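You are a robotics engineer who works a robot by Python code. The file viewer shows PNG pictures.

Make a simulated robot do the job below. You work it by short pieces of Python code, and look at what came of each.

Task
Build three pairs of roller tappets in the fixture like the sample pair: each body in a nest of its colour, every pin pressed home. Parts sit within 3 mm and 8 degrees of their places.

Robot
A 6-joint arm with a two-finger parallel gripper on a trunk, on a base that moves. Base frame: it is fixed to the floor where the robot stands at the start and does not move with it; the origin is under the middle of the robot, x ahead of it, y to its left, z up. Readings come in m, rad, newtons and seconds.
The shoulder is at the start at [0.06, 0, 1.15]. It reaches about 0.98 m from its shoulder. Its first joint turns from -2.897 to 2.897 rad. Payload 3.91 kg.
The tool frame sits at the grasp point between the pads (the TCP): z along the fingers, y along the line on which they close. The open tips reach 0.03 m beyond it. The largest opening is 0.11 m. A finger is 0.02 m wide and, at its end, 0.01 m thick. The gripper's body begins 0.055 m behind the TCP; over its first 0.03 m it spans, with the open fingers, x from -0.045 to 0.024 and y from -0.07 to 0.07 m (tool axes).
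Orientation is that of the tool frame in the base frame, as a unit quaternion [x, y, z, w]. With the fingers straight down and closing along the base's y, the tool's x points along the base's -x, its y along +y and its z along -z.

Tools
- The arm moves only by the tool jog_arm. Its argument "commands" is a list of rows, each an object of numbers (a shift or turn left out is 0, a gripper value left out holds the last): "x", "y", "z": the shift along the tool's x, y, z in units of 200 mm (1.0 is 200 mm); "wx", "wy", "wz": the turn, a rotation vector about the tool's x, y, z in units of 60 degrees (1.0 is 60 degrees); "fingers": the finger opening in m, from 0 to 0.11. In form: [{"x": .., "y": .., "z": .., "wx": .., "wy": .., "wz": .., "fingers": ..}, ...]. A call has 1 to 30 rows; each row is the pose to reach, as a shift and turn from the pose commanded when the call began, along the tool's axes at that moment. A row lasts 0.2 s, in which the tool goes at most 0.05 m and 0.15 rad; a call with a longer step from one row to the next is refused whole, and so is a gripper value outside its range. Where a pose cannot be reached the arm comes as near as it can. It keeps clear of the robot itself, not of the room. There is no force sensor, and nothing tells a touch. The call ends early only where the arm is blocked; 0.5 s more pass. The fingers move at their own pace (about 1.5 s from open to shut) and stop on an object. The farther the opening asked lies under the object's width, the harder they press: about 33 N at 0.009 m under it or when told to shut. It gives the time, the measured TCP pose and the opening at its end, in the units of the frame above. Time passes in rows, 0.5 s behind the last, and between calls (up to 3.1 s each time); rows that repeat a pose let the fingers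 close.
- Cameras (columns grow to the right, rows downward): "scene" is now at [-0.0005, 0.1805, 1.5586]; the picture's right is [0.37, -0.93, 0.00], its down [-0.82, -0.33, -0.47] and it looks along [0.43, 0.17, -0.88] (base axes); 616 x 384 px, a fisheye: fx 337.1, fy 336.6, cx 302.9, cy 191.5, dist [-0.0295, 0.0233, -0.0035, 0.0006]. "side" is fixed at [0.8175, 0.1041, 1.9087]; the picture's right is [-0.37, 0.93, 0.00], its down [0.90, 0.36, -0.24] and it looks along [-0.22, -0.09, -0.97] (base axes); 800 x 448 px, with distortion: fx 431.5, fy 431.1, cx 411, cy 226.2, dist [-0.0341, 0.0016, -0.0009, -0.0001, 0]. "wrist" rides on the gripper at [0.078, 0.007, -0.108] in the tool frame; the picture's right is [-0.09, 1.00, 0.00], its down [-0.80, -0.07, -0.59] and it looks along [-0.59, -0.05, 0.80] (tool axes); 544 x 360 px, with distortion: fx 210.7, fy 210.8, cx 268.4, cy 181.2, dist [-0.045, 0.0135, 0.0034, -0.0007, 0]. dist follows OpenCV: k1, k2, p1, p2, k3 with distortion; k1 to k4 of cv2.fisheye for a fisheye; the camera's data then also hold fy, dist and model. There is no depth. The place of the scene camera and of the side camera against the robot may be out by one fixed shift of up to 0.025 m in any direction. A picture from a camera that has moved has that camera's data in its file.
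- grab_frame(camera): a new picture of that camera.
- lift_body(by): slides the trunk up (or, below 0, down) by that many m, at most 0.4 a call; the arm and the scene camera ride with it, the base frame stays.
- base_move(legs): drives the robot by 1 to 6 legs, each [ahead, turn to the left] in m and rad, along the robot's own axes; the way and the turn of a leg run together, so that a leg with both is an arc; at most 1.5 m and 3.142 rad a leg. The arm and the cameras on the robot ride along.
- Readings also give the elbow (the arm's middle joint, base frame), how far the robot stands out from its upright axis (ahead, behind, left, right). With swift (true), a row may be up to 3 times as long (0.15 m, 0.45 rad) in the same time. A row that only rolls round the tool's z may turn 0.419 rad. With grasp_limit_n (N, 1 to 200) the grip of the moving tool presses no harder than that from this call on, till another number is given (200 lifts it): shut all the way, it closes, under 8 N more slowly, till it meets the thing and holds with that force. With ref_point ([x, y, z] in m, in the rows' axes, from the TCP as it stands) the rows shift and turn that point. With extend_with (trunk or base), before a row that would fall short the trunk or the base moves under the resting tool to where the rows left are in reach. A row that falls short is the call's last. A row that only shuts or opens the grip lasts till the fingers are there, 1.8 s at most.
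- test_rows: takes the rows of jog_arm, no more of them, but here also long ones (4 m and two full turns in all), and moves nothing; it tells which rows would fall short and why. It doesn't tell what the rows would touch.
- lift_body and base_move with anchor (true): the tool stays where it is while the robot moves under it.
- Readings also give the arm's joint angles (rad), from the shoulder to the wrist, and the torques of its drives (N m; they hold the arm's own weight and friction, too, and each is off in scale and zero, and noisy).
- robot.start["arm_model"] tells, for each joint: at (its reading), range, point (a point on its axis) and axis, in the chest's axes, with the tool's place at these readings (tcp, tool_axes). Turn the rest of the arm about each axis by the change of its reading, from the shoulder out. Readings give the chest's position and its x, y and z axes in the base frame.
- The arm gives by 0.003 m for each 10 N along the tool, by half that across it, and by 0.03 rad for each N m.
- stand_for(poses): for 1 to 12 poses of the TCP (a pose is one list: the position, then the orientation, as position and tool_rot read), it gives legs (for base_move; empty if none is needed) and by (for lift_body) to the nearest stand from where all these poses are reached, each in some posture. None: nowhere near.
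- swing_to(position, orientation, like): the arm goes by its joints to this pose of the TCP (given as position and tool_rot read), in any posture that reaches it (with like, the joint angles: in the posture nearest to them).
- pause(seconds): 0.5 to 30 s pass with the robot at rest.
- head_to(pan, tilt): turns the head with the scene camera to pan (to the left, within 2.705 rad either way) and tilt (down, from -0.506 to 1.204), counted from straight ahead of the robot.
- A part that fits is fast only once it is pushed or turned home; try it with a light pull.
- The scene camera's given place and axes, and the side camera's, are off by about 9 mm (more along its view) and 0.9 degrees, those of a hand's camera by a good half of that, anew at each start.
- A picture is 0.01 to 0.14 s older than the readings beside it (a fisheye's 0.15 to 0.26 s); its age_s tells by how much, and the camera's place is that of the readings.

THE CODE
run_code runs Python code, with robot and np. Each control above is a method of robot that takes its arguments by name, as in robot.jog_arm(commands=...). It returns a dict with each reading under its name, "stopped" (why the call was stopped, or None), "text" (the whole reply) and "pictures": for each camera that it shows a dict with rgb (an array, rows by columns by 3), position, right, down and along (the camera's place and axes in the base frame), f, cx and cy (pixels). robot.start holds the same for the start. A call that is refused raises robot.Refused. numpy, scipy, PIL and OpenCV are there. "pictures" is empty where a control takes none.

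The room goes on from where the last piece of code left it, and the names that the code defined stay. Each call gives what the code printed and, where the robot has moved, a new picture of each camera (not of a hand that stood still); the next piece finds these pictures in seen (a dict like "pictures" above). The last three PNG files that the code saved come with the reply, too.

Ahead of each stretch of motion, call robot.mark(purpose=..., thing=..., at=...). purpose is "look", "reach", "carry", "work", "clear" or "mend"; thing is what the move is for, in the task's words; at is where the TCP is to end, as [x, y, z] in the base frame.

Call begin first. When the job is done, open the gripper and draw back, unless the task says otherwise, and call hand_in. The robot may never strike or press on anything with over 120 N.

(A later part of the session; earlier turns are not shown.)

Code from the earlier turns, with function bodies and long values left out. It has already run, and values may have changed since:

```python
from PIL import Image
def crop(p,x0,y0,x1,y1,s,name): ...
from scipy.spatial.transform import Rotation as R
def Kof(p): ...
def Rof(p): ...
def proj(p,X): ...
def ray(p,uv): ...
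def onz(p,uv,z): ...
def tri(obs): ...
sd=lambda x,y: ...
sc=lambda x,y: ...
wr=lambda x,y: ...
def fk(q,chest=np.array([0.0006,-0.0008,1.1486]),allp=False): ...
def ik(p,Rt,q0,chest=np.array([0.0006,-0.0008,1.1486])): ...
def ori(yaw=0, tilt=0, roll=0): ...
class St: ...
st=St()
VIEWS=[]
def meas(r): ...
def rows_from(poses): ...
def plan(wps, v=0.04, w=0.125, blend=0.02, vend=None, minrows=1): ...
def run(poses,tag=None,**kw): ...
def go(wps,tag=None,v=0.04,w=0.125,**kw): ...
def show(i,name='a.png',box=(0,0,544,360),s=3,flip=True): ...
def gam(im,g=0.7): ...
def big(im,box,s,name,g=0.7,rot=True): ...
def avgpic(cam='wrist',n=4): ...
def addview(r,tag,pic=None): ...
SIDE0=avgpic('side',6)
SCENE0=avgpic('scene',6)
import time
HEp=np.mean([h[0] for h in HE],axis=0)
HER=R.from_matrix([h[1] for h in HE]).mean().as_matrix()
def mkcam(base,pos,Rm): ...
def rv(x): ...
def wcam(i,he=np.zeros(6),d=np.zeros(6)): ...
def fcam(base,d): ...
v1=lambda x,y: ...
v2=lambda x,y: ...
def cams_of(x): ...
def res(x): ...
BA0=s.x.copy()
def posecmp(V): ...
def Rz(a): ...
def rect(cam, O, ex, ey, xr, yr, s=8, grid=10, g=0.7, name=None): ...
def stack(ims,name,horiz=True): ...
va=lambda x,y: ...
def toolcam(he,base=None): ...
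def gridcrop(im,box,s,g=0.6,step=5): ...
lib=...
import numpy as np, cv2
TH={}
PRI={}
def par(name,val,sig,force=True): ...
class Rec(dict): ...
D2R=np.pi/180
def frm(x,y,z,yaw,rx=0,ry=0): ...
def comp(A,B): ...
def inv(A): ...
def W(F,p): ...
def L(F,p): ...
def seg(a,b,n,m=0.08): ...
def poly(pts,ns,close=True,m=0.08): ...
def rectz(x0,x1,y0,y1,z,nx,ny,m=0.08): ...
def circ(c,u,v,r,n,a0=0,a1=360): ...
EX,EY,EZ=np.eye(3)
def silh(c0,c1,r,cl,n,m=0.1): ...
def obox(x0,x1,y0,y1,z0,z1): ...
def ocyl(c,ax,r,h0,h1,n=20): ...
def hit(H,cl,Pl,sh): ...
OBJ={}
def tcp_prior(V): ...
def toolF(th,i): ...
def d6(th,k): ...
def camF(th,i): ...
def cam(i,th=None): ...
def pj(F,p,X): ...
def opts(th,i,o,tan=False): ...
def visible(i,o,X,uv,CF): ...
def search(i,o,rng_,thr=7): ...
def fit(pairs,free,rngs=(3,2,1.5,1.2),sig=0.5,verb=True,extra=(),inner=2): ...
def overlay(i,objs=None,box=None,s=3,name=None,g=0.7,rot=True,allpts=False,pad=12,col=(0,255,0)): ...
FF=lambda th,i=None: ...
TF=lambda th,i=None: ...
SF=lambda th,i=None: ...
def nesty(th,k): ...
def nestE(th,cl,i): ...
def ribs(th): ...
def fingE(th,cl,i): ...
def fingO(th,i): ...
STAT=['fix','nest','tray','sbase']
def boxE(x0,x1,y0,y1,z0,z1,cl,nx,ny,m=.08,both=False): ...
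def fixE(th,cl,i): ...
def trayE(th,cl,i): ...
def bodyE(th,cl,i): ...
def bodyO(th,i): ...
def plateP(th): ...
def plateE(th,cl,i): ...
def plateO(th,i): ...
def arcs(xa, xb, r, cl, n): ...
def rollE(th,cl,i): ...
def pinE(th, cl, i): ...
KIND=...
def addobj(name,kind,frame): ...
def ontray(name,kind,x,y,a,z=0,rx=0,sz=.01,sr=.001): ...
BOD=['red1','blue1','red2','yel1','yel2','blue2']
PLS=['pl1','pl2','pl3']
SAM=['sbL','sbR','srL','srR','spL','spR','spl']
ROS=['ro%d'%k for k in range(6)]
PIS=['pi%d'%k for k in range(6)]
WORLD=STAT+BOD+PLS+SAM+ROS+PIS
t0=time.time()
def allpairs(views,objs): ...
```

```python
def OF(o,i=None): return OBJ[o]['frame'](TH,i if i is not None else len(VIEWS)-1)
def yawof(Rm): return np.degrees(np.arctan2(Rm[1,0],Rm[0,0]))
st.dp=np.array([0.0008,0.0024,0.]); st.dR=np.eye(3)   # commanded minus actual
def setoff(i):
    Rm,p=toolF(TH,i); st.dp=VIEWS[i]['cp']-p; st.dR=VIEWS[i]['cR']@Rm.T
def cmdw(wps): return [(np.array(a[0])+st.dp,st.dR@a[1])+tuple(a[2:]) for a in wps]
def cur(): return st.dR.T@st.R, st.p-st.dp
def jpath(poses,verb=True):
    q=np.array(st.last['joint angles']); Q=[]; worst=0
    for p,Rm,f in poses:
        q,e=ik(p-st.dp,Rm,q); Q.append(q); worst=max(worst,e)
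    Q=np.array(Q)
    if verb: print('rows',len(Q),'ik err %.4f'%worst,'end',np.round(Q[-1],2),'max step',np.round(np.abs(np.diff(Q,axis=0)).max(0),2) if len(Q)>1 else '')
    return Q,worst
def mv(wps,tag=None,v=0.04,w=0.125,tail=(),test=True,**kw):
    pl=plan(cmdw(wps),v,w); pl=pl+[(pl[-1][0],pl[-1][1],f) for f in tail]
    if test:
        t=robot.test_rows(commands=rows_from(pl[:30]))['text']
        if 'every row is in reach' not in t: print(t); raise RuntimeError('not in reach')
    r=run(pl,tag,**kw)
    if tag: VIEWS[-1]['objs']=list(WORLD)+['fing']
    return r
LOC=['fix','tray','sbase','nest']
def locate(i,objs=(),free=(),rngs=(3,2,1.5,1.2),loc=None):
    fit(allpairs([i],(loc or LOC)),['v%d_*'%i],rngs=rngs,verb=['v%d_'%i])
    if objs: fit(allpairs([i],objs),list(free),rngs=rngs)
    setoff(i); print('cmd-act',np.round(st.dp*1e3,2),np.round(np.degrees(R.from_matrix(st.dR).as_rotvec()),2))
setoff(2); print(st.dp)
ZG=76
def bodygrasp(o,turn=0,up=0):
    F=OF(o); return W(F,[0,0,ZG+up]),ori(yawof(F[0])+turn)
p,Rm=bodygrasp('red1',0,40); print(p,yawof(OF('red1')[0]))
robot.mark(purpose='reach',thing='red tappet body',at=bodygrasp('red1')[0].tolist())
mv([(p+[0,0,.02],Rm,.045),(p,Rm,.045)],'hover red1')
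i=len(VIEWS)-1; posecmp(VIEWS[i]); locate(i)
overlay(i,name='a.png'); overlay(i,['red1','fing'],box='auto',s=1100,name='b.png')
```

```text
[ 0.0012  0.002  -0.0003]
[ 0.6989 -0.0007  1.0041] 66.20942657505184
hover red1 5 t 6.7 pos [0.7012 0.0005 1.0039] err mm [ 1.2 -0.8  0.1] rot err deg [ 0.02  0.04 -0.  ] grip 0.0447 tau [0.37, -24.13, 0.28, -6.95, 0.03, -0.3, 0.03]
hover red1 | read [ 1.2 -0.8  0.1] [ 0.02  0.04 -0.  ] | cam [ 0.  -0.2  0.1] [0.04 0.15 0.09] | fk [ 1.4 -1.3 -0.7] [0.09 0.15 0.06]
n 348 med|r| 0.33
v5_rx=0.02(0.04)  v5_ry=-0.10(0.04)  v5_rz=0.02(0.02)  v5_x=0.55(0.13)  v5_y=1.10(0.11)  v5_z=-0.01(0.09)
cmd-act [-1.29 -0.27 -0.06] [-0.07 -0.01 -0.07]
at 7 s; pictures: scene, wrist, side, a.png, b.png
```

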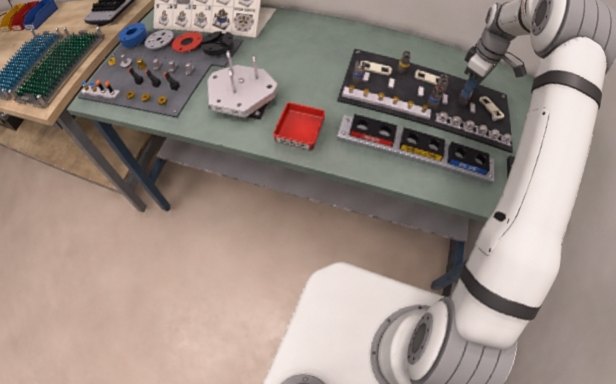

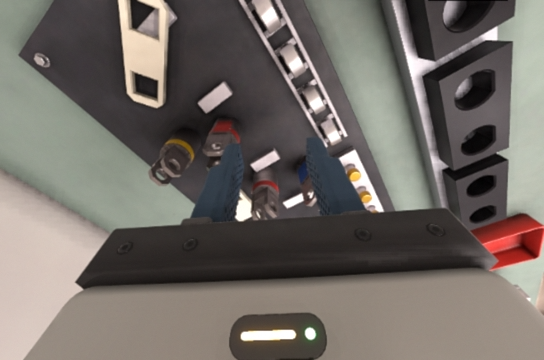

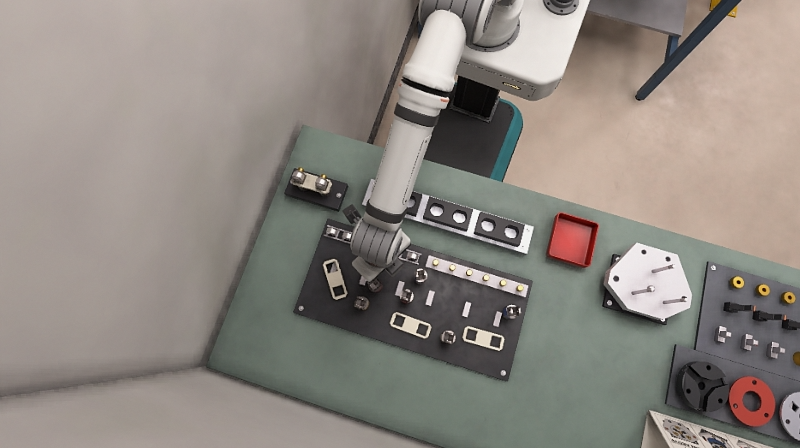

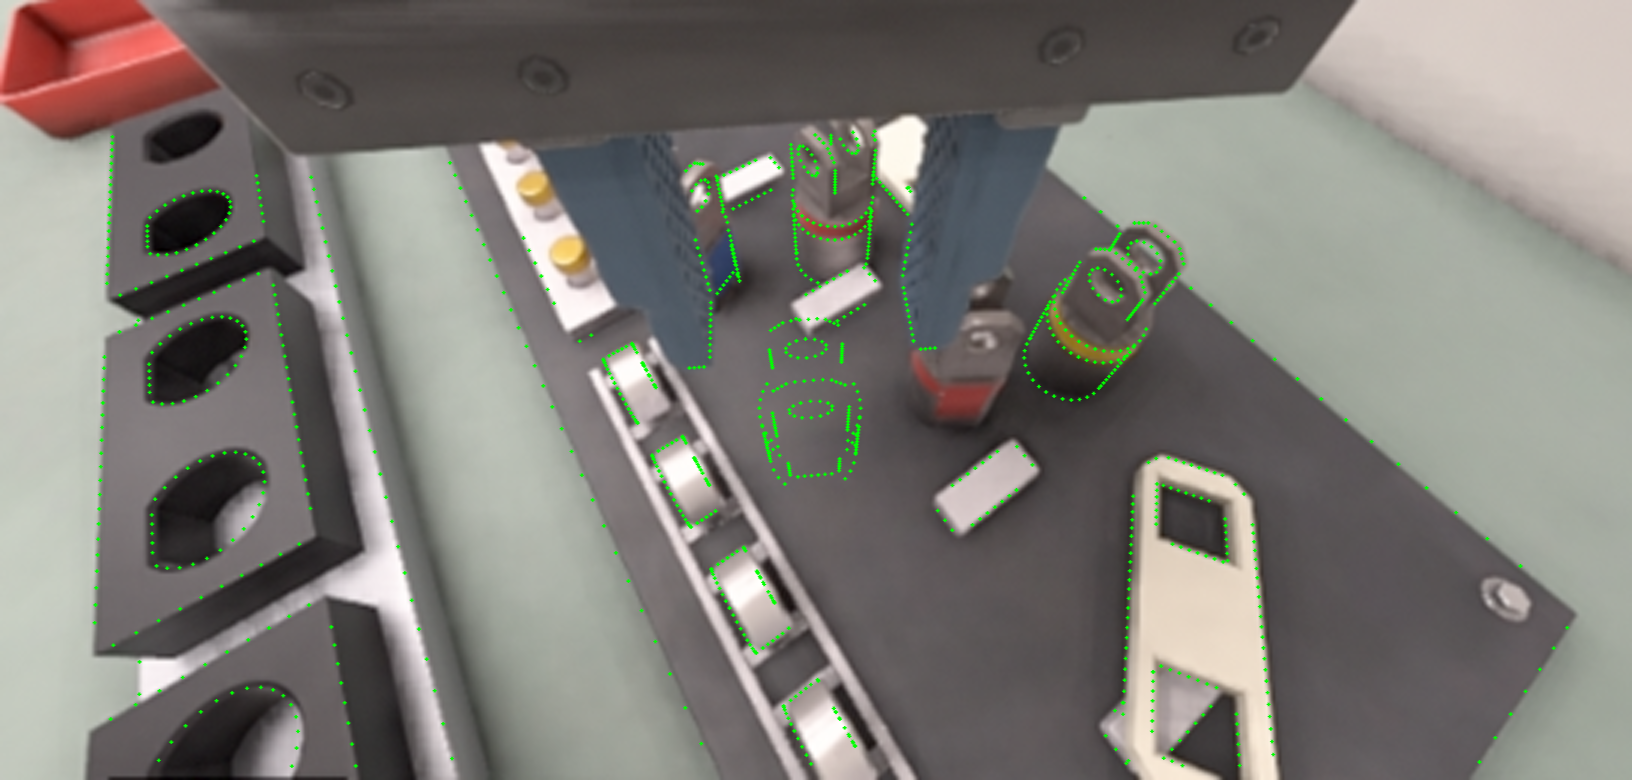

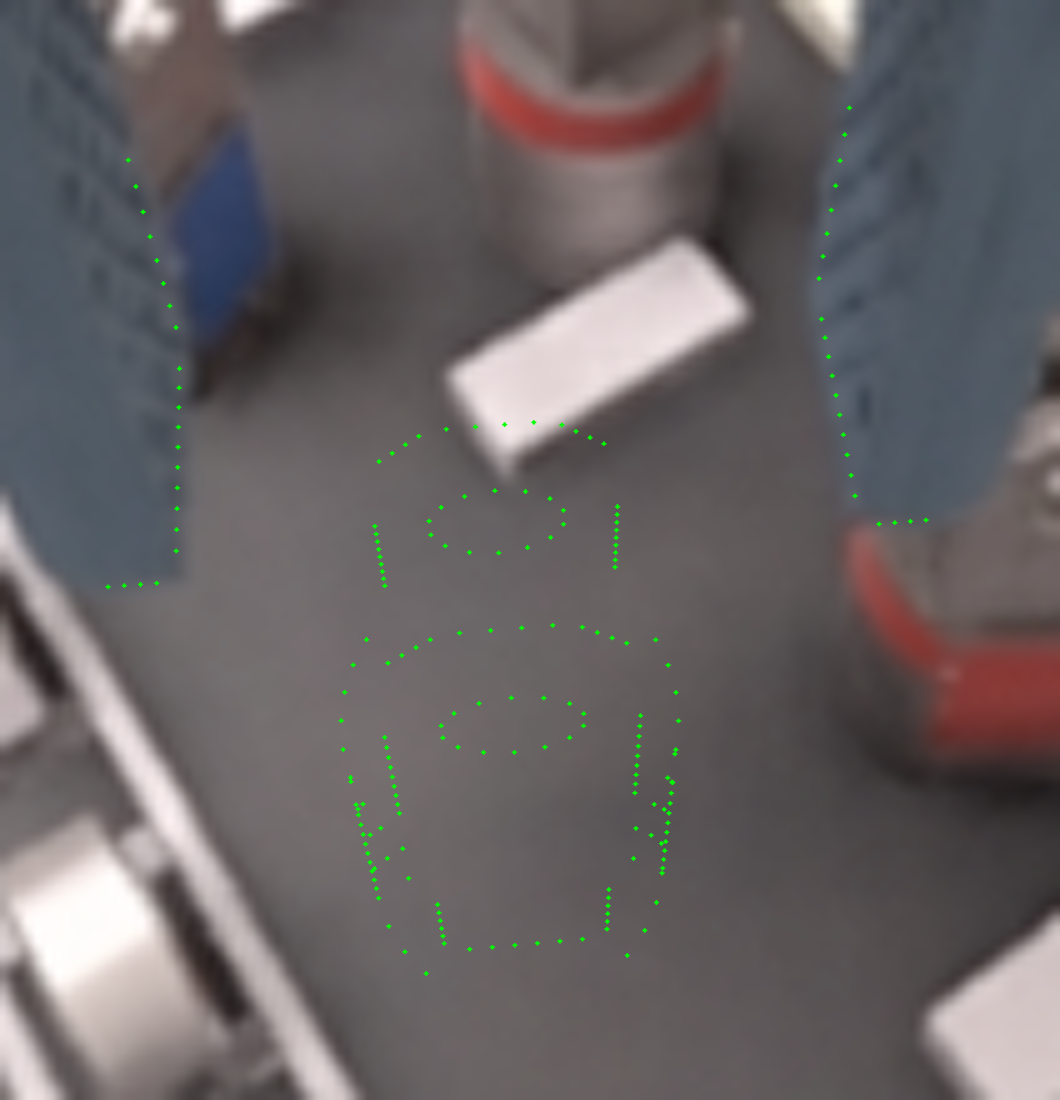

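```python
c5=cam(5)
vv=lambda x,y:(544-(x+.5)/3-.5,260-(y+.5)/3-.5)
X=onz(c5,vv(962,416),TH['T_z']/1e3+.014)[0]; print(L(TF(TH),X))
SIDE1=avgpic('side',4)
stack([rect(cam(3),W(TF(TH),[0,0,40]),-Rz(5*D2R)[:,1],Rz(5*D2R)[:,0],(-260,260),(-50,200),3,20),rect(mkcam(SIDE1,cam(3)['position'],Rof(cam(3))),W(TF(TH),[0,0,40]),-Rz(5*D2R)[:,1],Rz(5*D2R)[:,0],(-260,260),(-50,200),3,20)],'a.png',False)
l=L(TF(TH),X); a=61*D2R
par('red1_x',l[0]+13*np.cos(a),4); par('red1_y',l[1]+13*np.sin(a),4); par('red1_a',61,15)
VIEWS[5]['objs']=list(WORLD)+['fing']
fit([(5,'red1')],['red1_x','red1_y','red1_a'],rngs=(4,3,2,1.5,1.2))
overlay(5,['red1','yel1'],box='auto',s=1200,name='b.png')
```

```text
[  75.4301 -103.3806   14.    ]
n 67 med|r| 0.37
red1_a=67.64(2.01)  red1_x=81.40(0.26)  red1_y=-91.34(0.14)
at 7 s; pictures: a.png, b.png
```

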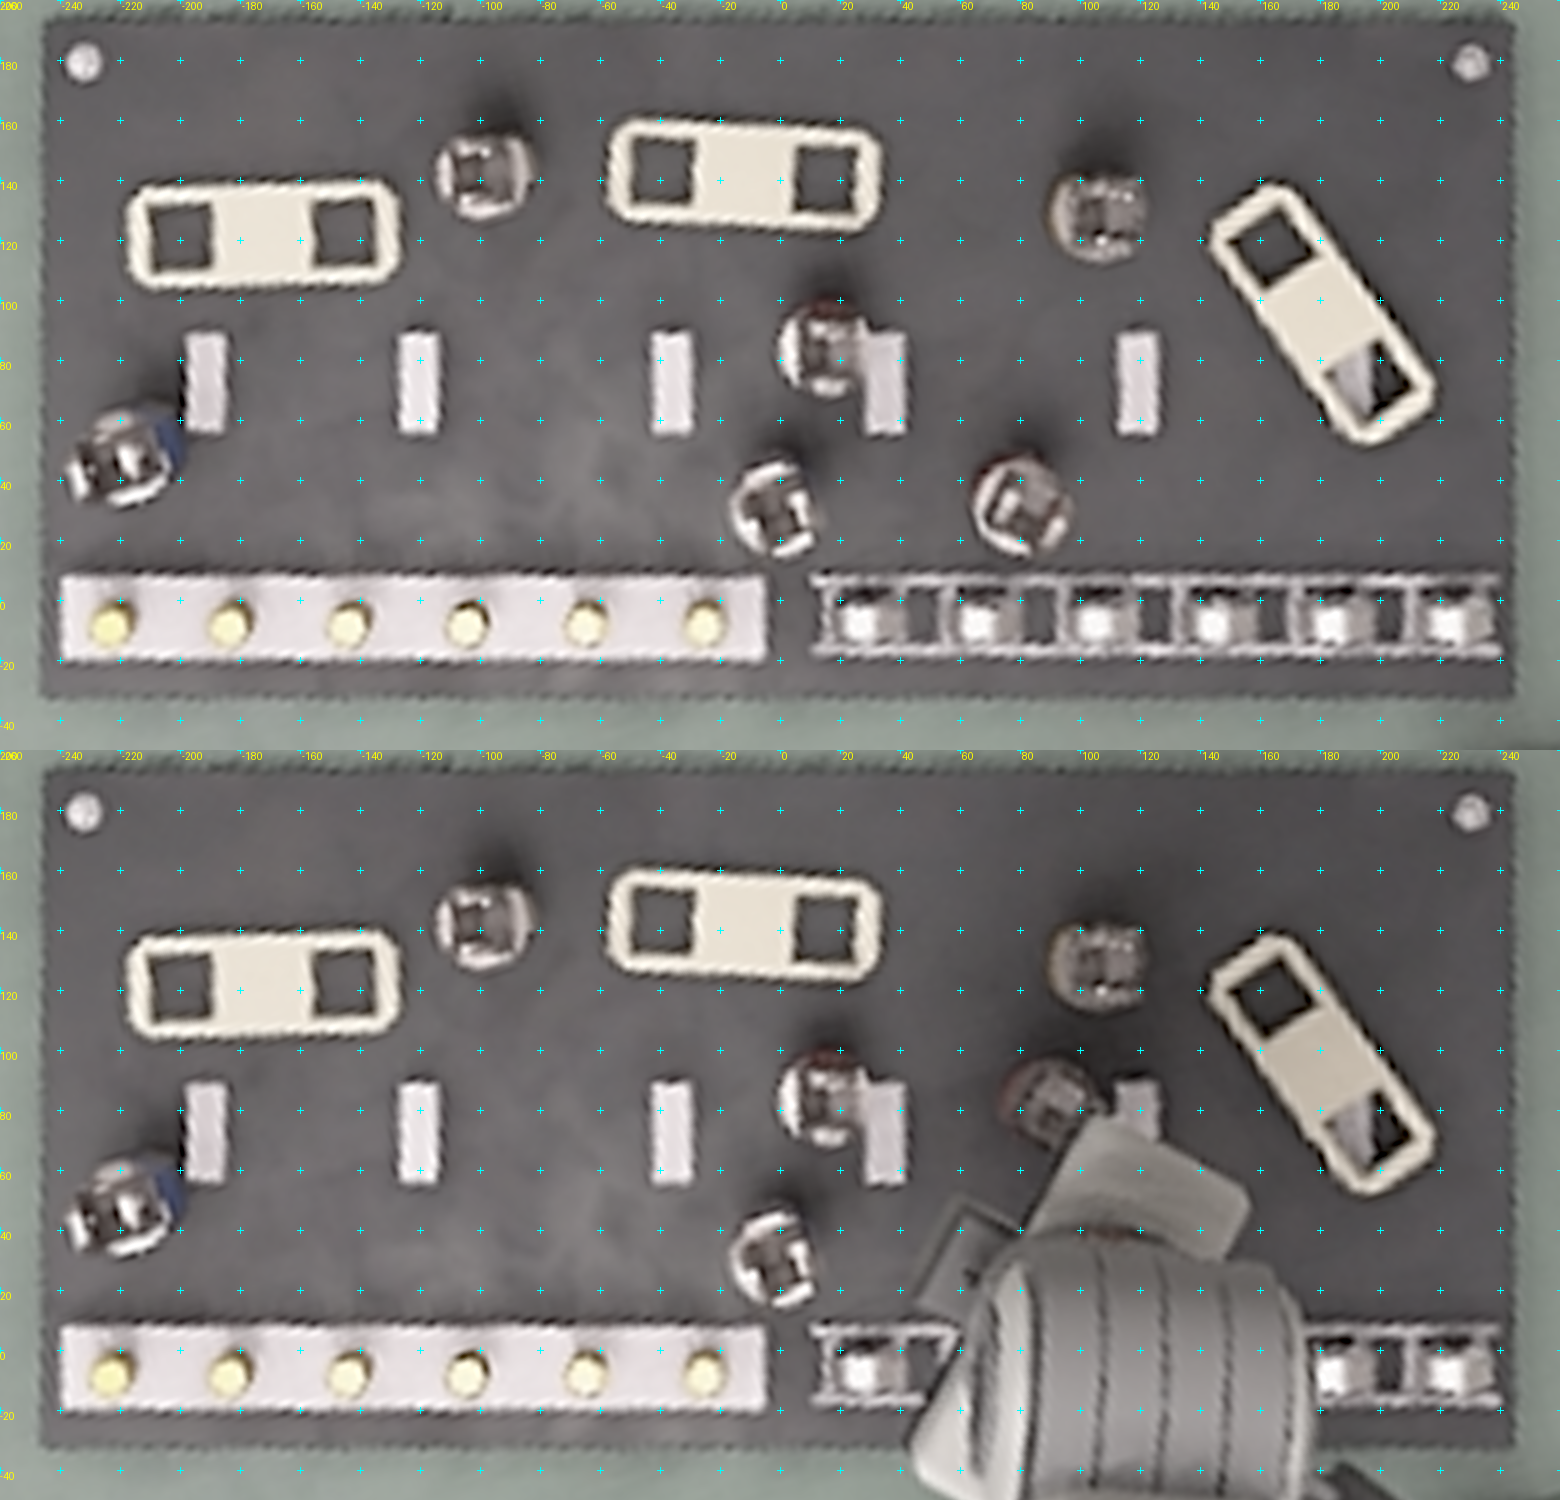

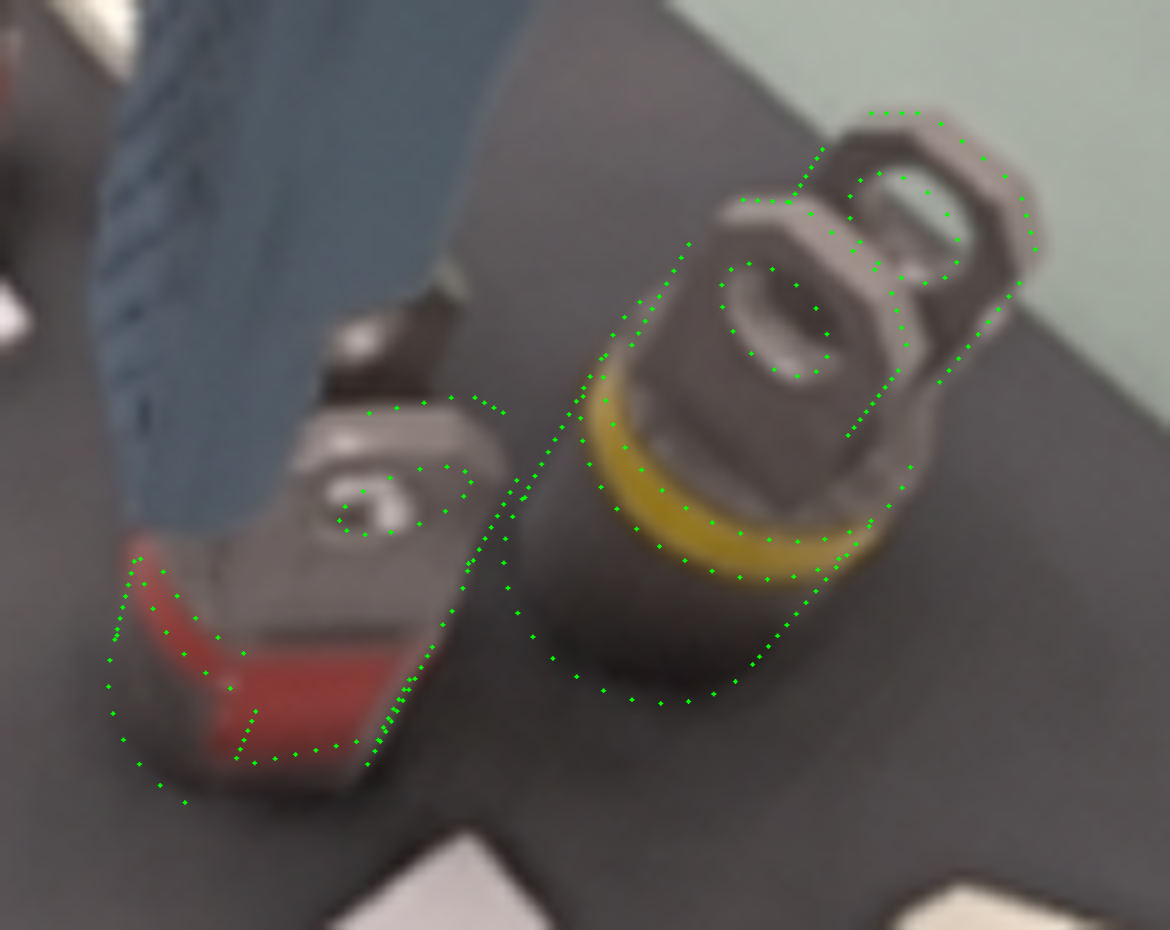

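```python
OBJ['red1old']=dict(OBJ['red1']); ontray('red1old','body',29.66,-80.41,61.2)
for i in range(5): VIEWS[i]['objs']=[('red1old' if o=='red1' else o) for o in VIEWS[i]['objs']]
TH['red1_a']=57; PRI['red1_a']=(57,10)
PARTS=BOD+PLS+['red1old']
def glob(views,parts,rngs=(1.5,1.2,1.2),verb=('he_','G_','F_','T_x','T_y','T_z','T_a','B_','P_','R_','N_')):
    pr=allpairs(views,STAT+['fing'])+allpairs([v for v in views if not VIEWS[v].get('fixed')],SAM+ROS+PIS+parts)
    return fit(pr,lambda k:True,rngs=rngs,verb=list(verb))
t0=time.time()
fit([(5,'red1'),(5,'yel1')],['red1_*','yel1_*'],rngs=(3,2,1.5,1.2))
glob([0,1,2,3,4,5],PARTS); print(time.time()-t0)
print({n:np.round([TH[n+'_x'],TH[n+'_y'],TH[n+'_a']],1).tolist() for n in BOD})
he=np.array([TH['he_'+a]/1e3 for a in 'xyz']+[TH['he_r'+a]*D2R for a in 'xyz']); tc=toolcam(he)
for uv in [(193.3,147.2),(185,147.3),(179,151),(168,168),(164,170),(157,172),(145,189),(119,222)]:
    v=ray(tc,uv)[0]; t=(0.0095-tc['position'][0])/v[0]; print(uv,np.round((tc['position']+t*v)*1e3,1))
overlay(5,['red1','yel1'],box='auto',s=1200,name='b.png')
```

```text
n 204 med|r| 0.23
red1_a=55.42(1.41)  red1_rx=0.00(0.00)  red1_ry=0.00(0.00)  red1_x=81.23(0.21)  red1_y=-91.42(0.12)  red1_z=0.00(0.01)  yel1_a=181.92(0.79)  yel1_rx=-0.00(0.00)  yel1_ry=-0.00(0.00)  yel1_x=128.13(0.11)  yel1_y=-106.96(0.10)  yel1_z=0.00(0.01)
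n 7086 med|r| 0.19
B_b0=30.71(0.21)  B_b1=38.86(0.22)  B_fl=13.01(0.11)  B_hr=5.76(0.09)  B_hs=41.04(0.24)  B_nx=10.73(0.05)  B_ny=9.89(0.08)  B_r=15.17(0.06)  B_sl=6.61(0.06)  B_t0=13.57(0.33)  B_tw=7.74(0.11)  B_ty=4.85(0.25)  B_zc=67.56(0.30)  B_zf=51.00(3.00)  B_zp=63.91(0.22)  B_zt=72.93(0.23)  F_a=4.99(0.06)  F_bl=53.92(0.09)  F_bp=125.32(0.17)  F_bw=25.86(0.06)  F_fl=12.89(0.19)  F_h=24.18(0.17)  F_np=28.01(0.05)  F_nx=-0.75(0.09)  F_pl=205.27(0.28)  F_pw=34.66(0.08)  F_r=16.42(0.06)  F_x=529.96(0.36)  F_y=84.63(0.33)  F_z=897.13(0.64)  G_gap=1.11(0.23)  G_tip=29.70(0.46)  G_w=9.67(0.09)  N_h=7.44(0.14)  N_l=23.87(0.25)  N_r=6.69(0.06)  N_s=5.46(0.17)  P_c=6.09(0.24)  P_hx=12.38(0.12)  P_hy=11.88(0.10)  P_l=46.03(0.15)  P_t=7.14(0.20)  P_w=17.05(0.07)  R_b=4.97(0.09)  R_r=12.81(0.05)  R_w=5.40(0.04)  T_a=4.96(0.06)  T_x=662.13(0.39)  T_x0=-40.69(0.15)  T_x1=195.03(0.35)  T_y=75.97(0.36)  T_z=887.41(0.65)  he_rx=-0.02(0.04)  he_ry=-0.08(0.05)  he_rz=0.04(0.06)  he_x=-4.96(0.32)  he_y=-3.24(0.16)  he_z=4.52(0.60)
12.958860874176025
{'red1': [81.5, -90.7, 55.6], 'blue1': [30.1, 0.7, 117.8], 'red2': [83.4, -15.2, 183.1], 'yel1': [128.5, -106.3, 180.9], 'yel2': [143.3, 100.3, 182.2], 'blue2': [47.1, 218.6, 110.9]}
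(193.3, 147.2) [  9.5 -56.2  29.6]
(185, 147.3) [  9.5 -62.7  30.6]
(179, 151) [  9.5 -65.4  25.6]
(168, 168) [  9.5 -64.6   3.8]
(164, 170) [  9.5 -66.4   1.8]
(157, 172) [  9.5 -70.1   0.2]
(145, 189) [  9.5 -69.7 -16.2]
(119, 222) [  9.5 -70.5 -39.9]
at 7 s; pictures: b.png
```

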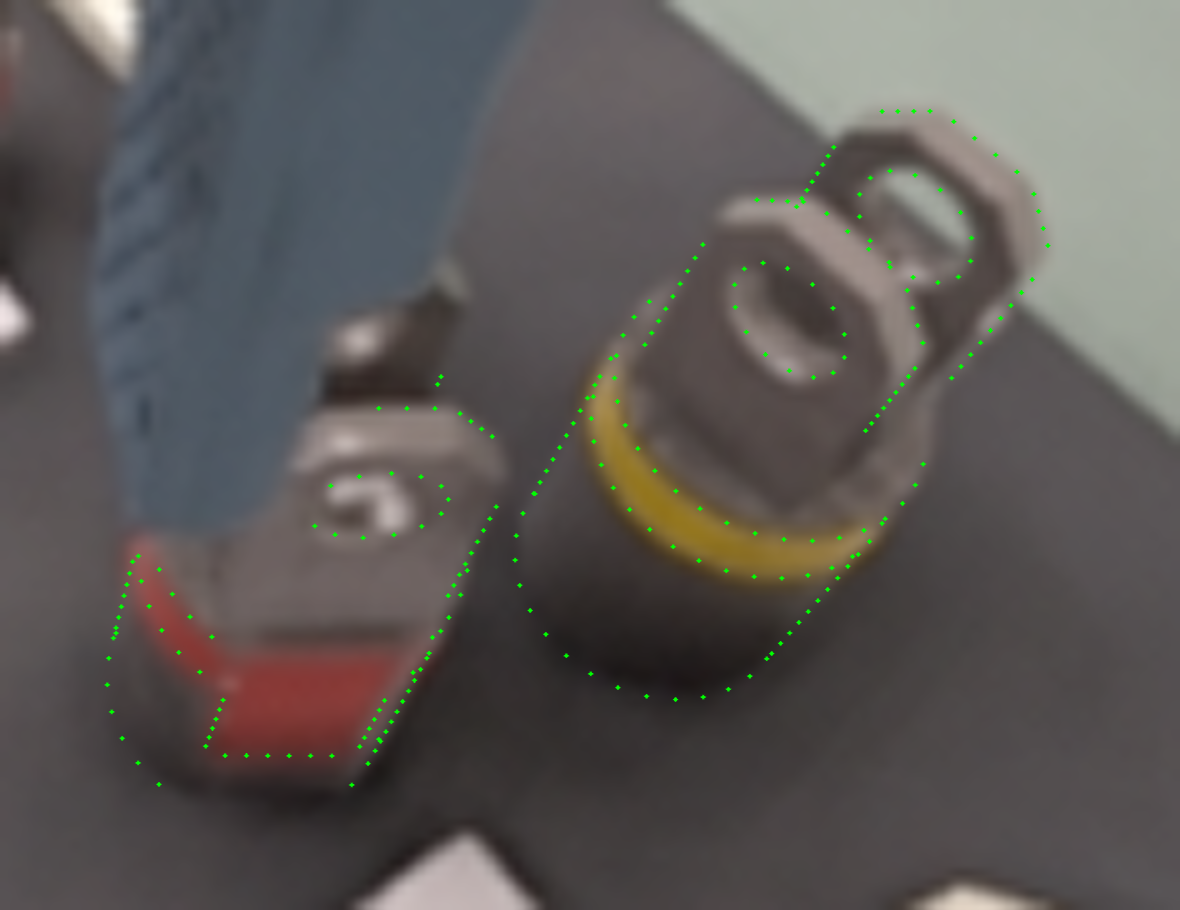

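```python
def fingO(th,i):
    g=VIEWS[i]['g']*500+th['G_gap']; w=th['G_w']; z=th['G_tip']
    return [obox(-w,w,g,g+10,-60,z),obox(-w,w,-g-10,-g,-60,z),obox(-w,w+.5,g,g+15,-60,z-27),obox(-w,w+.5,-g-15,-g,-60,z-27)]
OBJ['fing']['occ']=fingO
setoff(5)
p,Rm=bodygrasp('red1',0,40)
robot.mark(purpose='reach',thing='red tappet body',at=bodygrasp('red1')[0].tolist())
mv([(p,Rm,.034)],'hover red1b')
i=len(VIEWS)-1; posecmp(VIEWS[i]); locate(i)
fit([(5,'red1'),(i,'red1')],['red1_x','red1_y','red1_a'],rngs=(3,2,1.5,1.2))
print('in tool',L(toolF(TH,i),W(OF('red1'),[0,0,ZG])))
overlay(i,name='a.png'); overlay(i,['red1','fing'],box='auto',s=1100,name='b.png')
```

```text
hover red1b 6 t 7.6 pos [ 0.7508 -0.0058  1.0029] err mm [ 0.5  1.  -0.5] rot err deg [-0.19  0.04  0.29] grip 0.0337 tau [0.71, -26.11, -0.25, -7.57, 0.05, -0.23, -0.08]
hover red1b | read [ 0.5  1.  -0.5] [-0.19  0.04  0.29] | cam [0.8 0.1 0.3] [-0.04  0.04  0.33] | fk [ 1.8 -0.8 -0.2] [-0.09 -0.03  0.17]
n 213 med|r| 0.23
v6_rx=-0.08(0.04)  v6_ry=-0.09(0.04)  v6_rz=-0.02(0.03)  v6_x=0.55(0.15)  v6_y=-0.49(0.13)  v6_z=0.07(0.11)
cmd-act [-1.48  0.46 -0.17] [ 0.19  0.08 -0.25]
n 225 med|r| 0.23
red1_a=56.22(0.56)  red1_x=81.27(0.08)  red1_y=-90.67(0.08)
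in tool [ 0.3727  0.8071 40.1412]
at 8 s; pictures: scene, wrist, side, a.png, b.png
```

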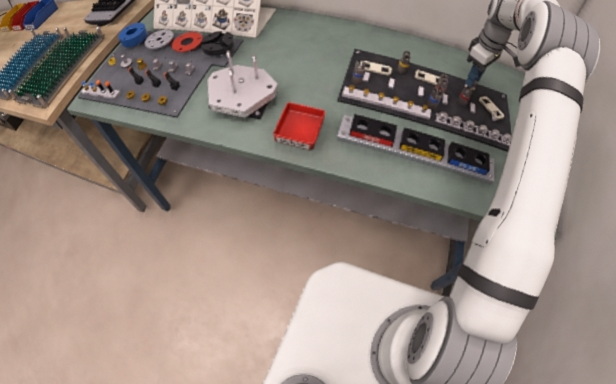

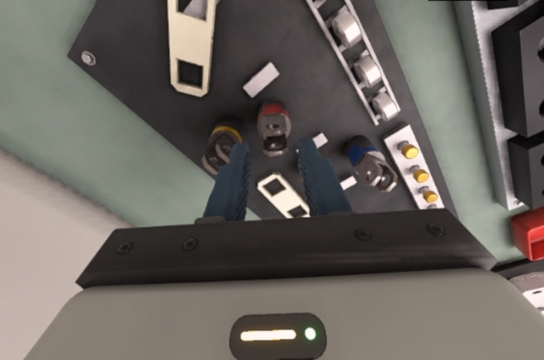

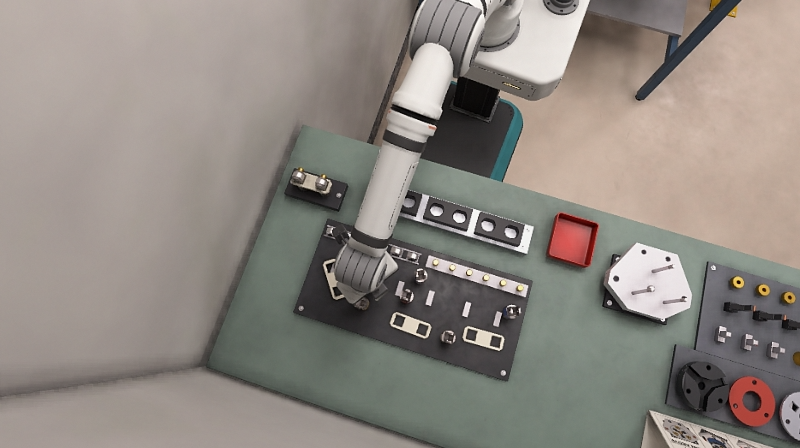

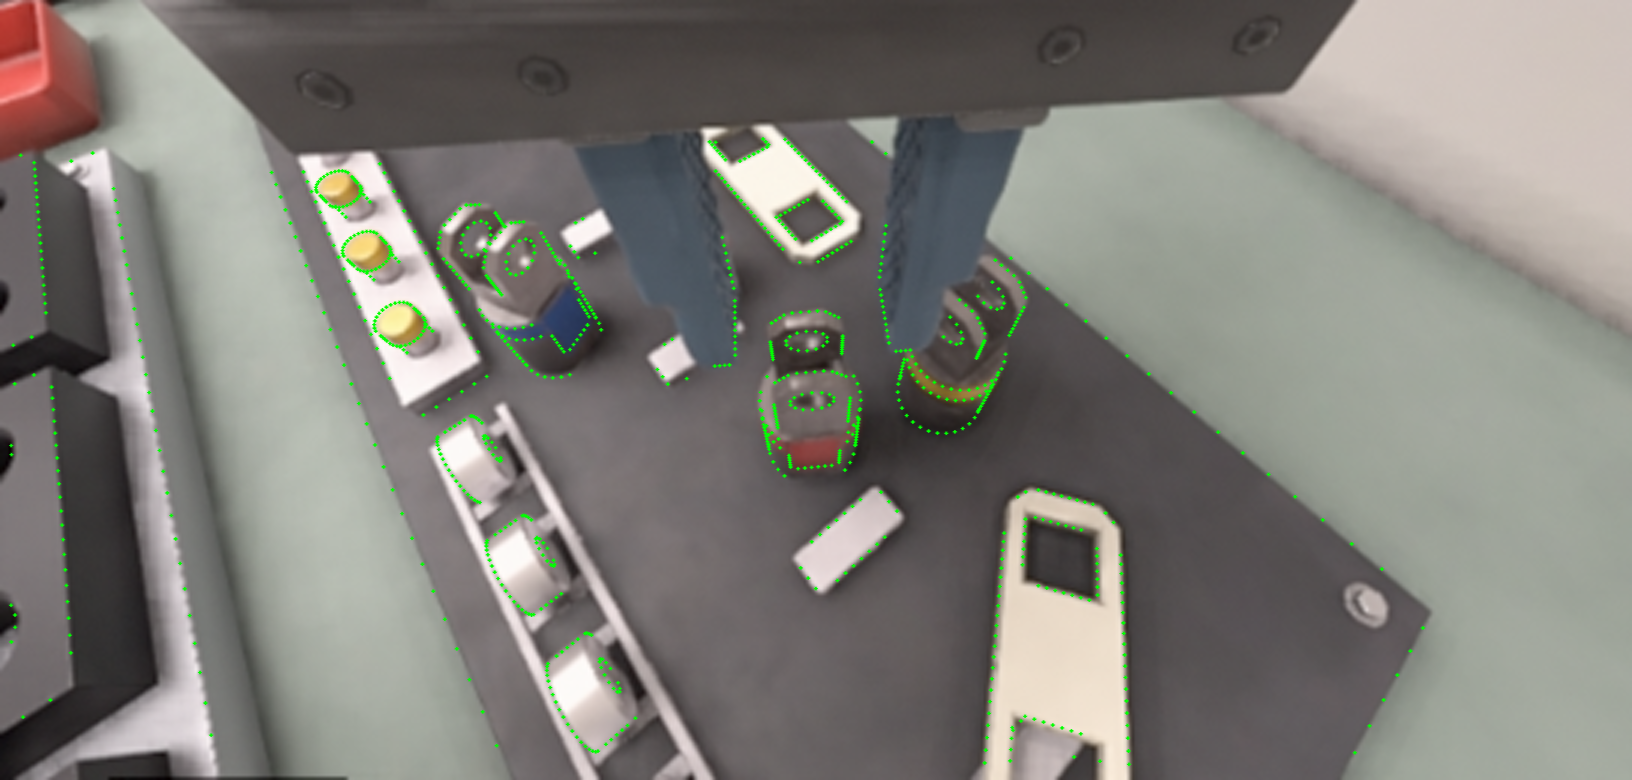

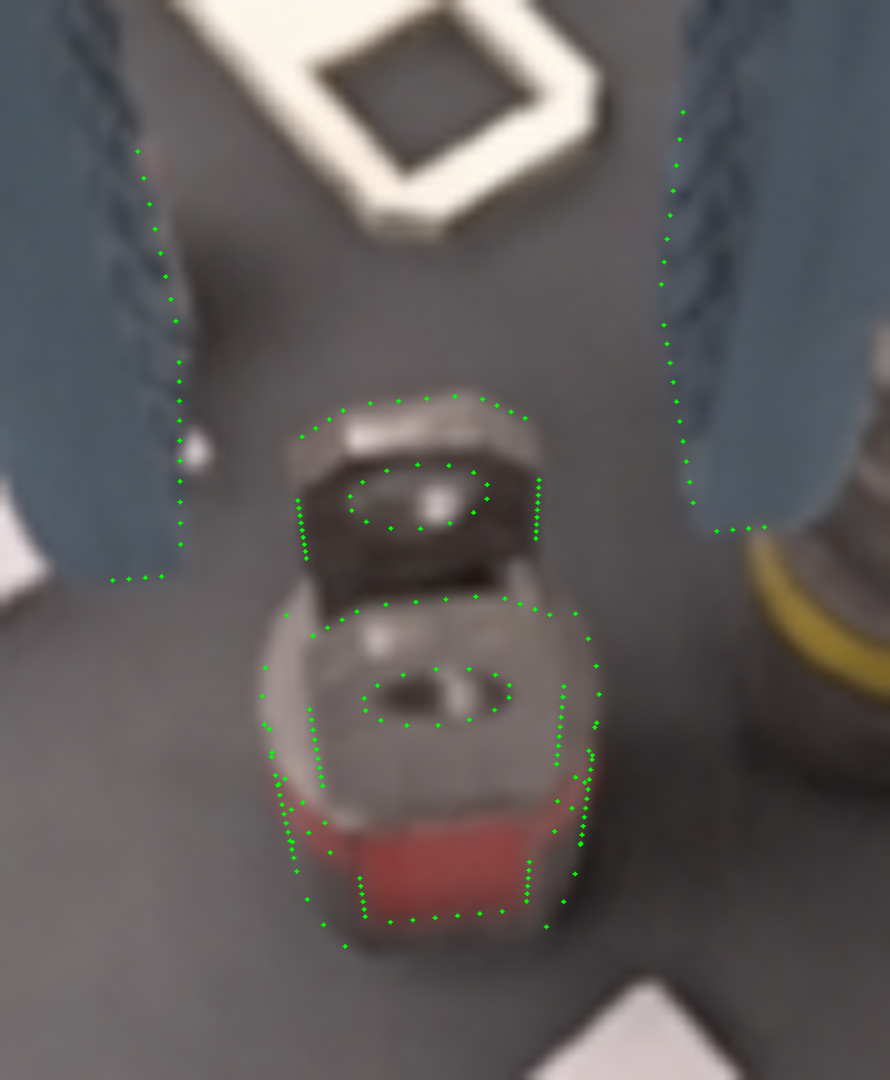

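```python
p,Rm=bodygrasp('red1')
mv([(p,Rm,.034)],'grip red1',v=.025,tail=[0.0])
i=len(VIEWS)-1; posecmp(VIEWS[i]); locate(i)
def inhand(name,kind,Ft,sig=(1.5,1,1.5,1.5,1.5,2)):
    # Ft: nominal frame of the part in the tool frame; deviations in the part's own axes
    for a,s_ in zip(('x','y','z','rx','ry','a'),sig): par(name+'_'+a,0,s_)
    rel=lambda th:comp(Ft,frm(th[name+'_x'],th[name+'_y'],th[name+'_z'],th[name+'_a'],th[name+'_rx'],th[name+'_ry']))
    addobj(name,kind,lambda th,i:comp(toolF(th,i),rel(th))); OBJ[name]['rel']=rel
def swap(old,new,views=()):
    if old in WORLD: WORLD.remove(old)
    if new: WORLD.append(new)
    for v in views: VIEWS[v]['objs']=list(WORLD)+['fing']
print('body in tool, if unmoved',L(toolF(TH,i),W(OF('red1'),[0,0,ZG])))
inhand('Hred1','body',(ori(0).T,np.array([0,0,ZG/1e3])),(1.5,1,1,.7,.7,1))
swap('red1','Hred1',[i])
fit([(i,'Hred1')],['Hred1_*'],rngs=(2,1.5,1.2))
overlay(i,name='a.png'); overlay(i,['Hred1','fing'],box='auto',s=1100,name='b.png')
```

```text
grip red1 7 t 9.3 pos [ 0.7499 -0.0064  0.9622] err mm [ 0.4  0.5 -1. ] rot err deg [ 0.22 -0.1  -0.1 ] grip 0.0199 tau [0.68, -26.76, 0.11, -7.3, 0.05, -0.17, -0.09]
grip red1 | read [ 0.4  0.5 -1. ] [ 0.22 -0.1  -0.1 ] | cam [ 0.4  1.1 -1.3] [-0.01  0.01 -0.03] | fk [ 1.2  0.  -0.7] [ 0.05 -0.11 -0.06]
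n 132 med|r| 0.23
v7_rx=-0.06(0.04)  v7_ry=-0.07(0.04)  v7_rz=-0.01(0.03)  v7_x=0.04(0.12)  v7_y=-0.73(0.12)  v7_z=0.06(0.10)
cmd-act [-0.6   0.25  0.71] [-0.03  0.14  0.07]
body in tool, if unmoved [-0.2471 -0.872  -0.8869]
n 118 med|r| 0.25
Hred1_a=0.16(0.56)  Hred1_rx=-0.31(0.25)  Hred1_ry=-0.00(0.39)  Hred1_x=0.19(0.47)  Hred1_y=-0.30(0.22)  Hred1_z=0.70(0.56)
at 9 s; pictures: scene, wrist, side, a.png, b.png
```

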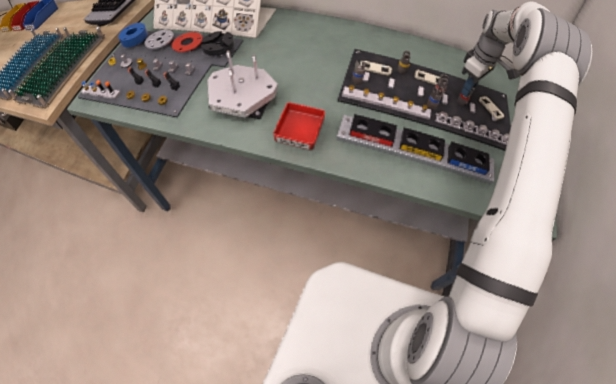

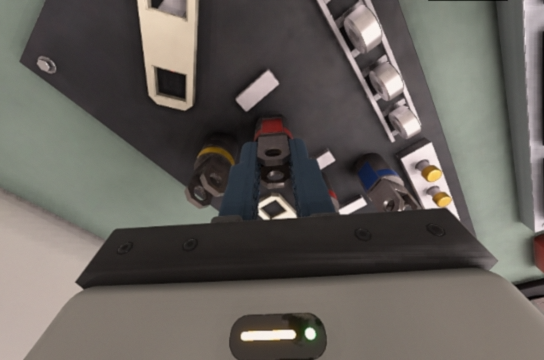

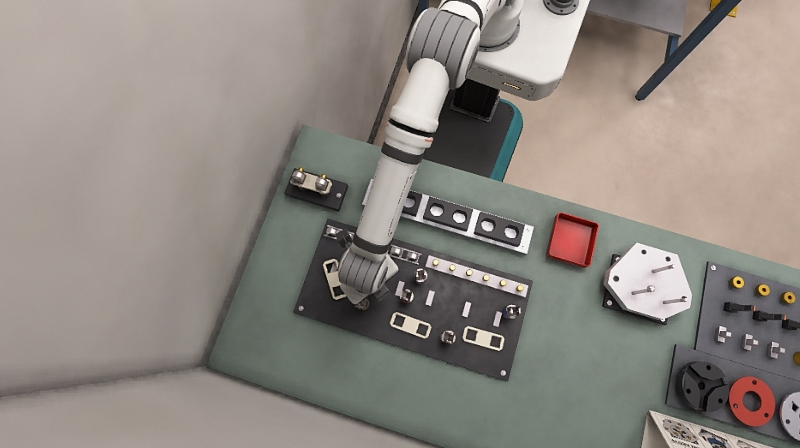

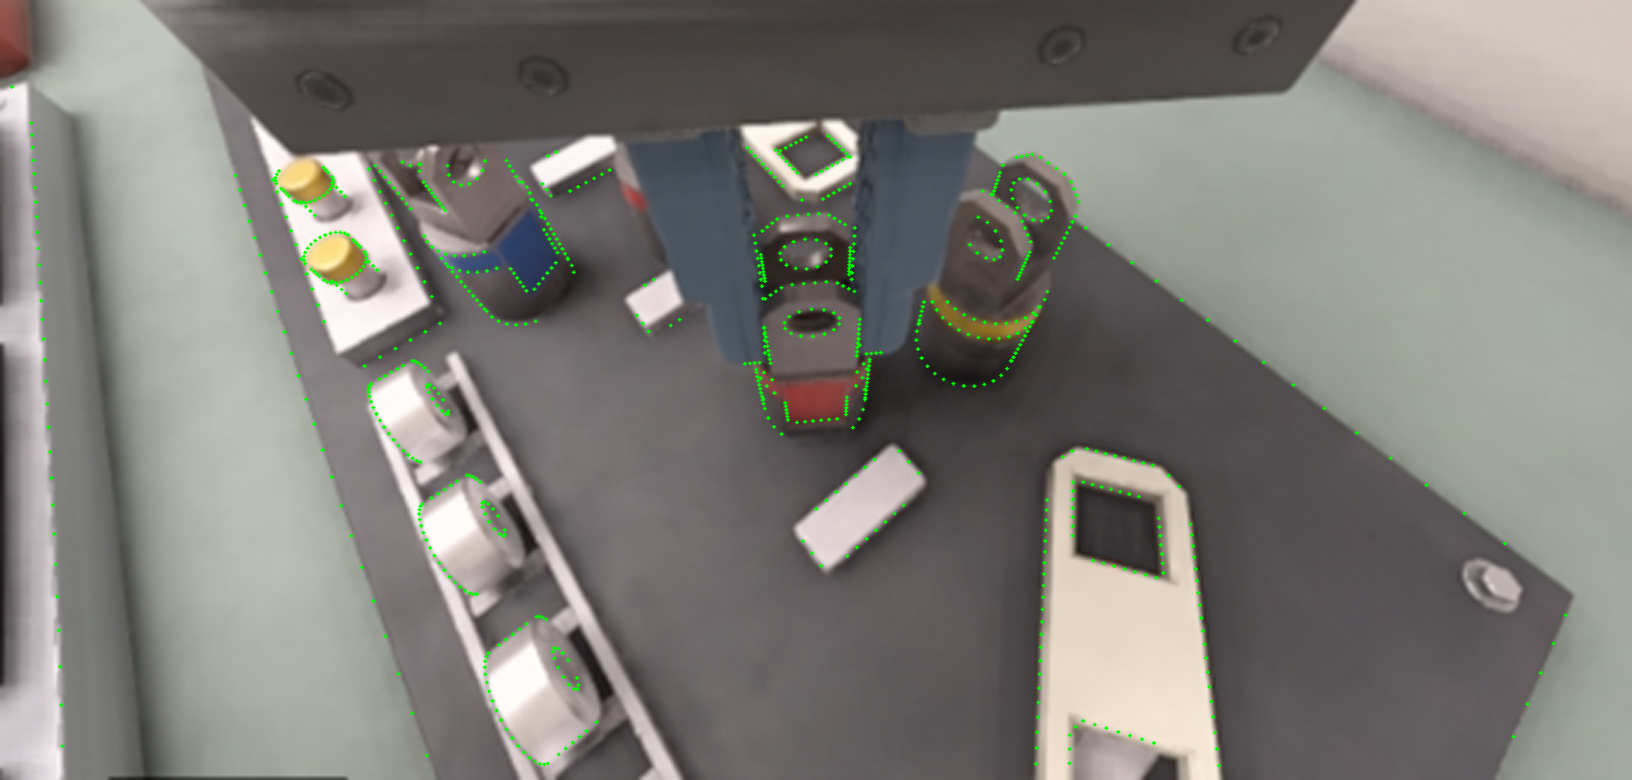

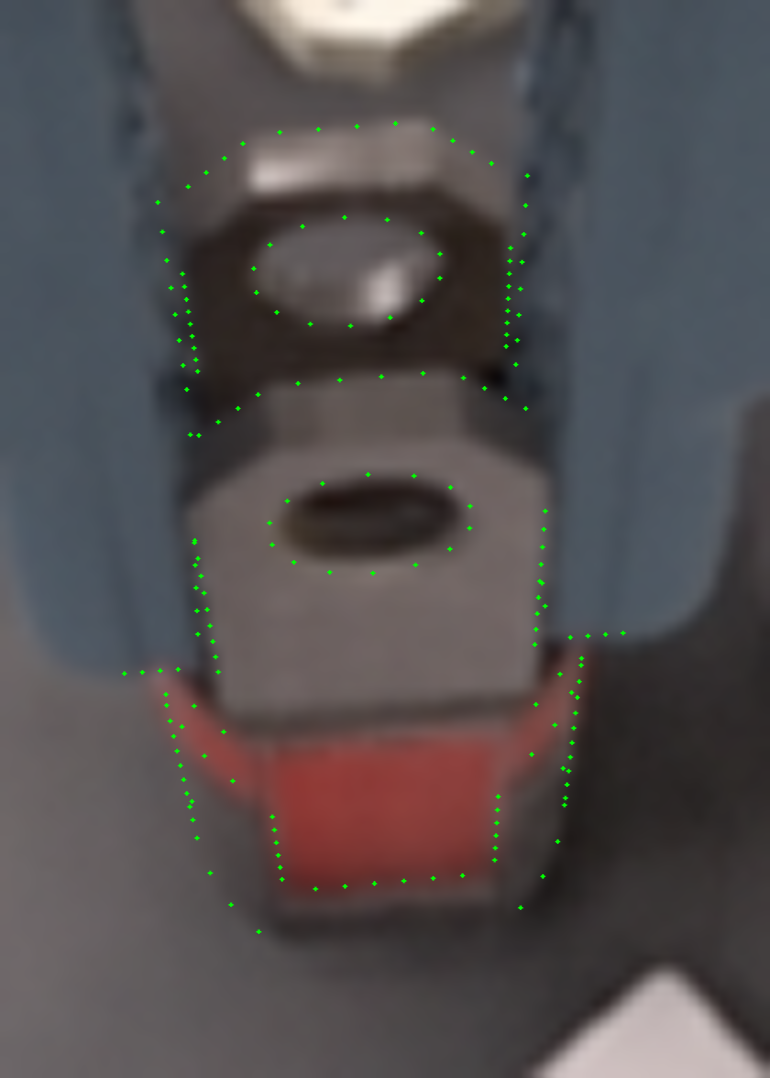

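```python
def rounded(wps,rad):
    # round the inner corners of a path; rad: one radius for each inner waypoint
    c=cur(); pts=[(c[1],c[0],st.f)]+list(wps); out=[]
    rad=rad if hasattr(rad,'__len__') else [rad]*(len(wps)-1)
    def mix(a,b,t): return (np.array(a[0])*(1-t)+np.array(b[0])*t, a[1]@R.from_rotvec(R.from_matrix(a[1].T@b[1]).as_rotvec()*t).as_matrix())
    for k in range(1,len(pts)-1):
        a,b,c_=pts[k-1],pts[k],pts[k+1]; r=rad[k-1]
        if r<=0: out.append(b); continue
        t0=min(.5 if k>1 else .9,r/(np.linalg.norm(np.array(b[0])-a[0])+1e-9)); t1=min(.5 if k<len(pts)-2 else .9,r/(np.linalg.norm(np.array(c_[0])-b[0])+1e-9))
        A=mix(b,a,t0); Cc=mix(b,c_,t1)
        for u in np.linspace(0,1,7):
            m=mix(mix(A,b,u),mix(b,Cc,u),u); src=b if u<=.5 else c_
            out.append((m[0],m[1])+tuple(src[2:]))
    out.append(pts[-1]); return out
def nestF(k,up=0): return comp(FF(TH),frm(TH['F_nx'],nesty(TH,k),up,0))
def toolfor(H,Fgoal,rel=None):
    Rm,p=comp(Fgoal,inv(rel or OBJ[H]['rel'](TH))); return p,Rm
def nomrel(H):
    t=dict(TH); t[H+'_rx']=t[H+'_ry']=0; return OBJ[H]['rel'](t)
for a,v in(('x',0.1),('y',-.2),('z',0.5),('rx',0),('ry',0),('a',0)): TH['Hred1_'+a]=v
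Rc,pc=cur()
ph,Rh=toolfor('Hred1',nestF(4,TH['F_h']+8))
zc=(TH['T_z']+ZG+98)/1e3
robot.mark(purpose='carry',thing='red tappet body',at=toolfor('Hred1',nestF(4))[0].tolist())
wp=rounded([(np.r_[pc[:2],zc],Rc,0),(np.r_[ph[:2],zc-.01],Rh,0),(ph,Rh,0)],[.025,.04])
mv(wp,'hover nest4')
i=len(VIEWS)-1; posecmp(VIEWS[i]); locate(i)
fit([(7,'Hred1'),(i,'Hred1')],['Hred1_*'],rngs=(2,1.5,1.2))
overlay(i,name='a.png'); overlay(i,['Hred1','fing','nest'],box=(200,60,390,200),s=8,name='b.png')
```

```text
hover nest4 8 t 12.9 pos [0.5204 0.1819 1.0039] err mm [ 0.4 -0.1 -1.6] rot err deg [-0.11  0.31  0.21] grip 0.0198 tau [1.0, -18.86, -0.04, -7.02, 0.09, -0.04, -0.12]
hover nest4 | read [ 0.4 -0.1 -1.6] [-0.11  0.31  0.21] | cam [-1.1 -1.9 -2.9] [-0.12  0.22  0.25] | fk [-0.1 -2.  -2.6] [-0.11  0.2   0.32]
n 411 med|r| 0.22
v8_rx=0.01(0.03)  v8_ry=-0.02(0.04)  v8_rz=-0.02(0.02)  v8_x=0.08(0.10)  v8_y=0.28(0.10)  v8_z=-0.33(0.12)
cmd-act [0.32 1.06 2.47] [ 0.1  -0.23 -0.24]
n 251 med|r| 0.22
Hred1_a=-0.16(0.38)  Hred1_rx=-0.12(0.13)  Hred1_ry=0.35(0.24)  Hred1_x=-0.53(0.23)  Hred1_y=-0.13(0.11)  Hred1_z=1.13(0.41)
at 13 s; pictures: scene, wrist, side, a.png, b.png
```

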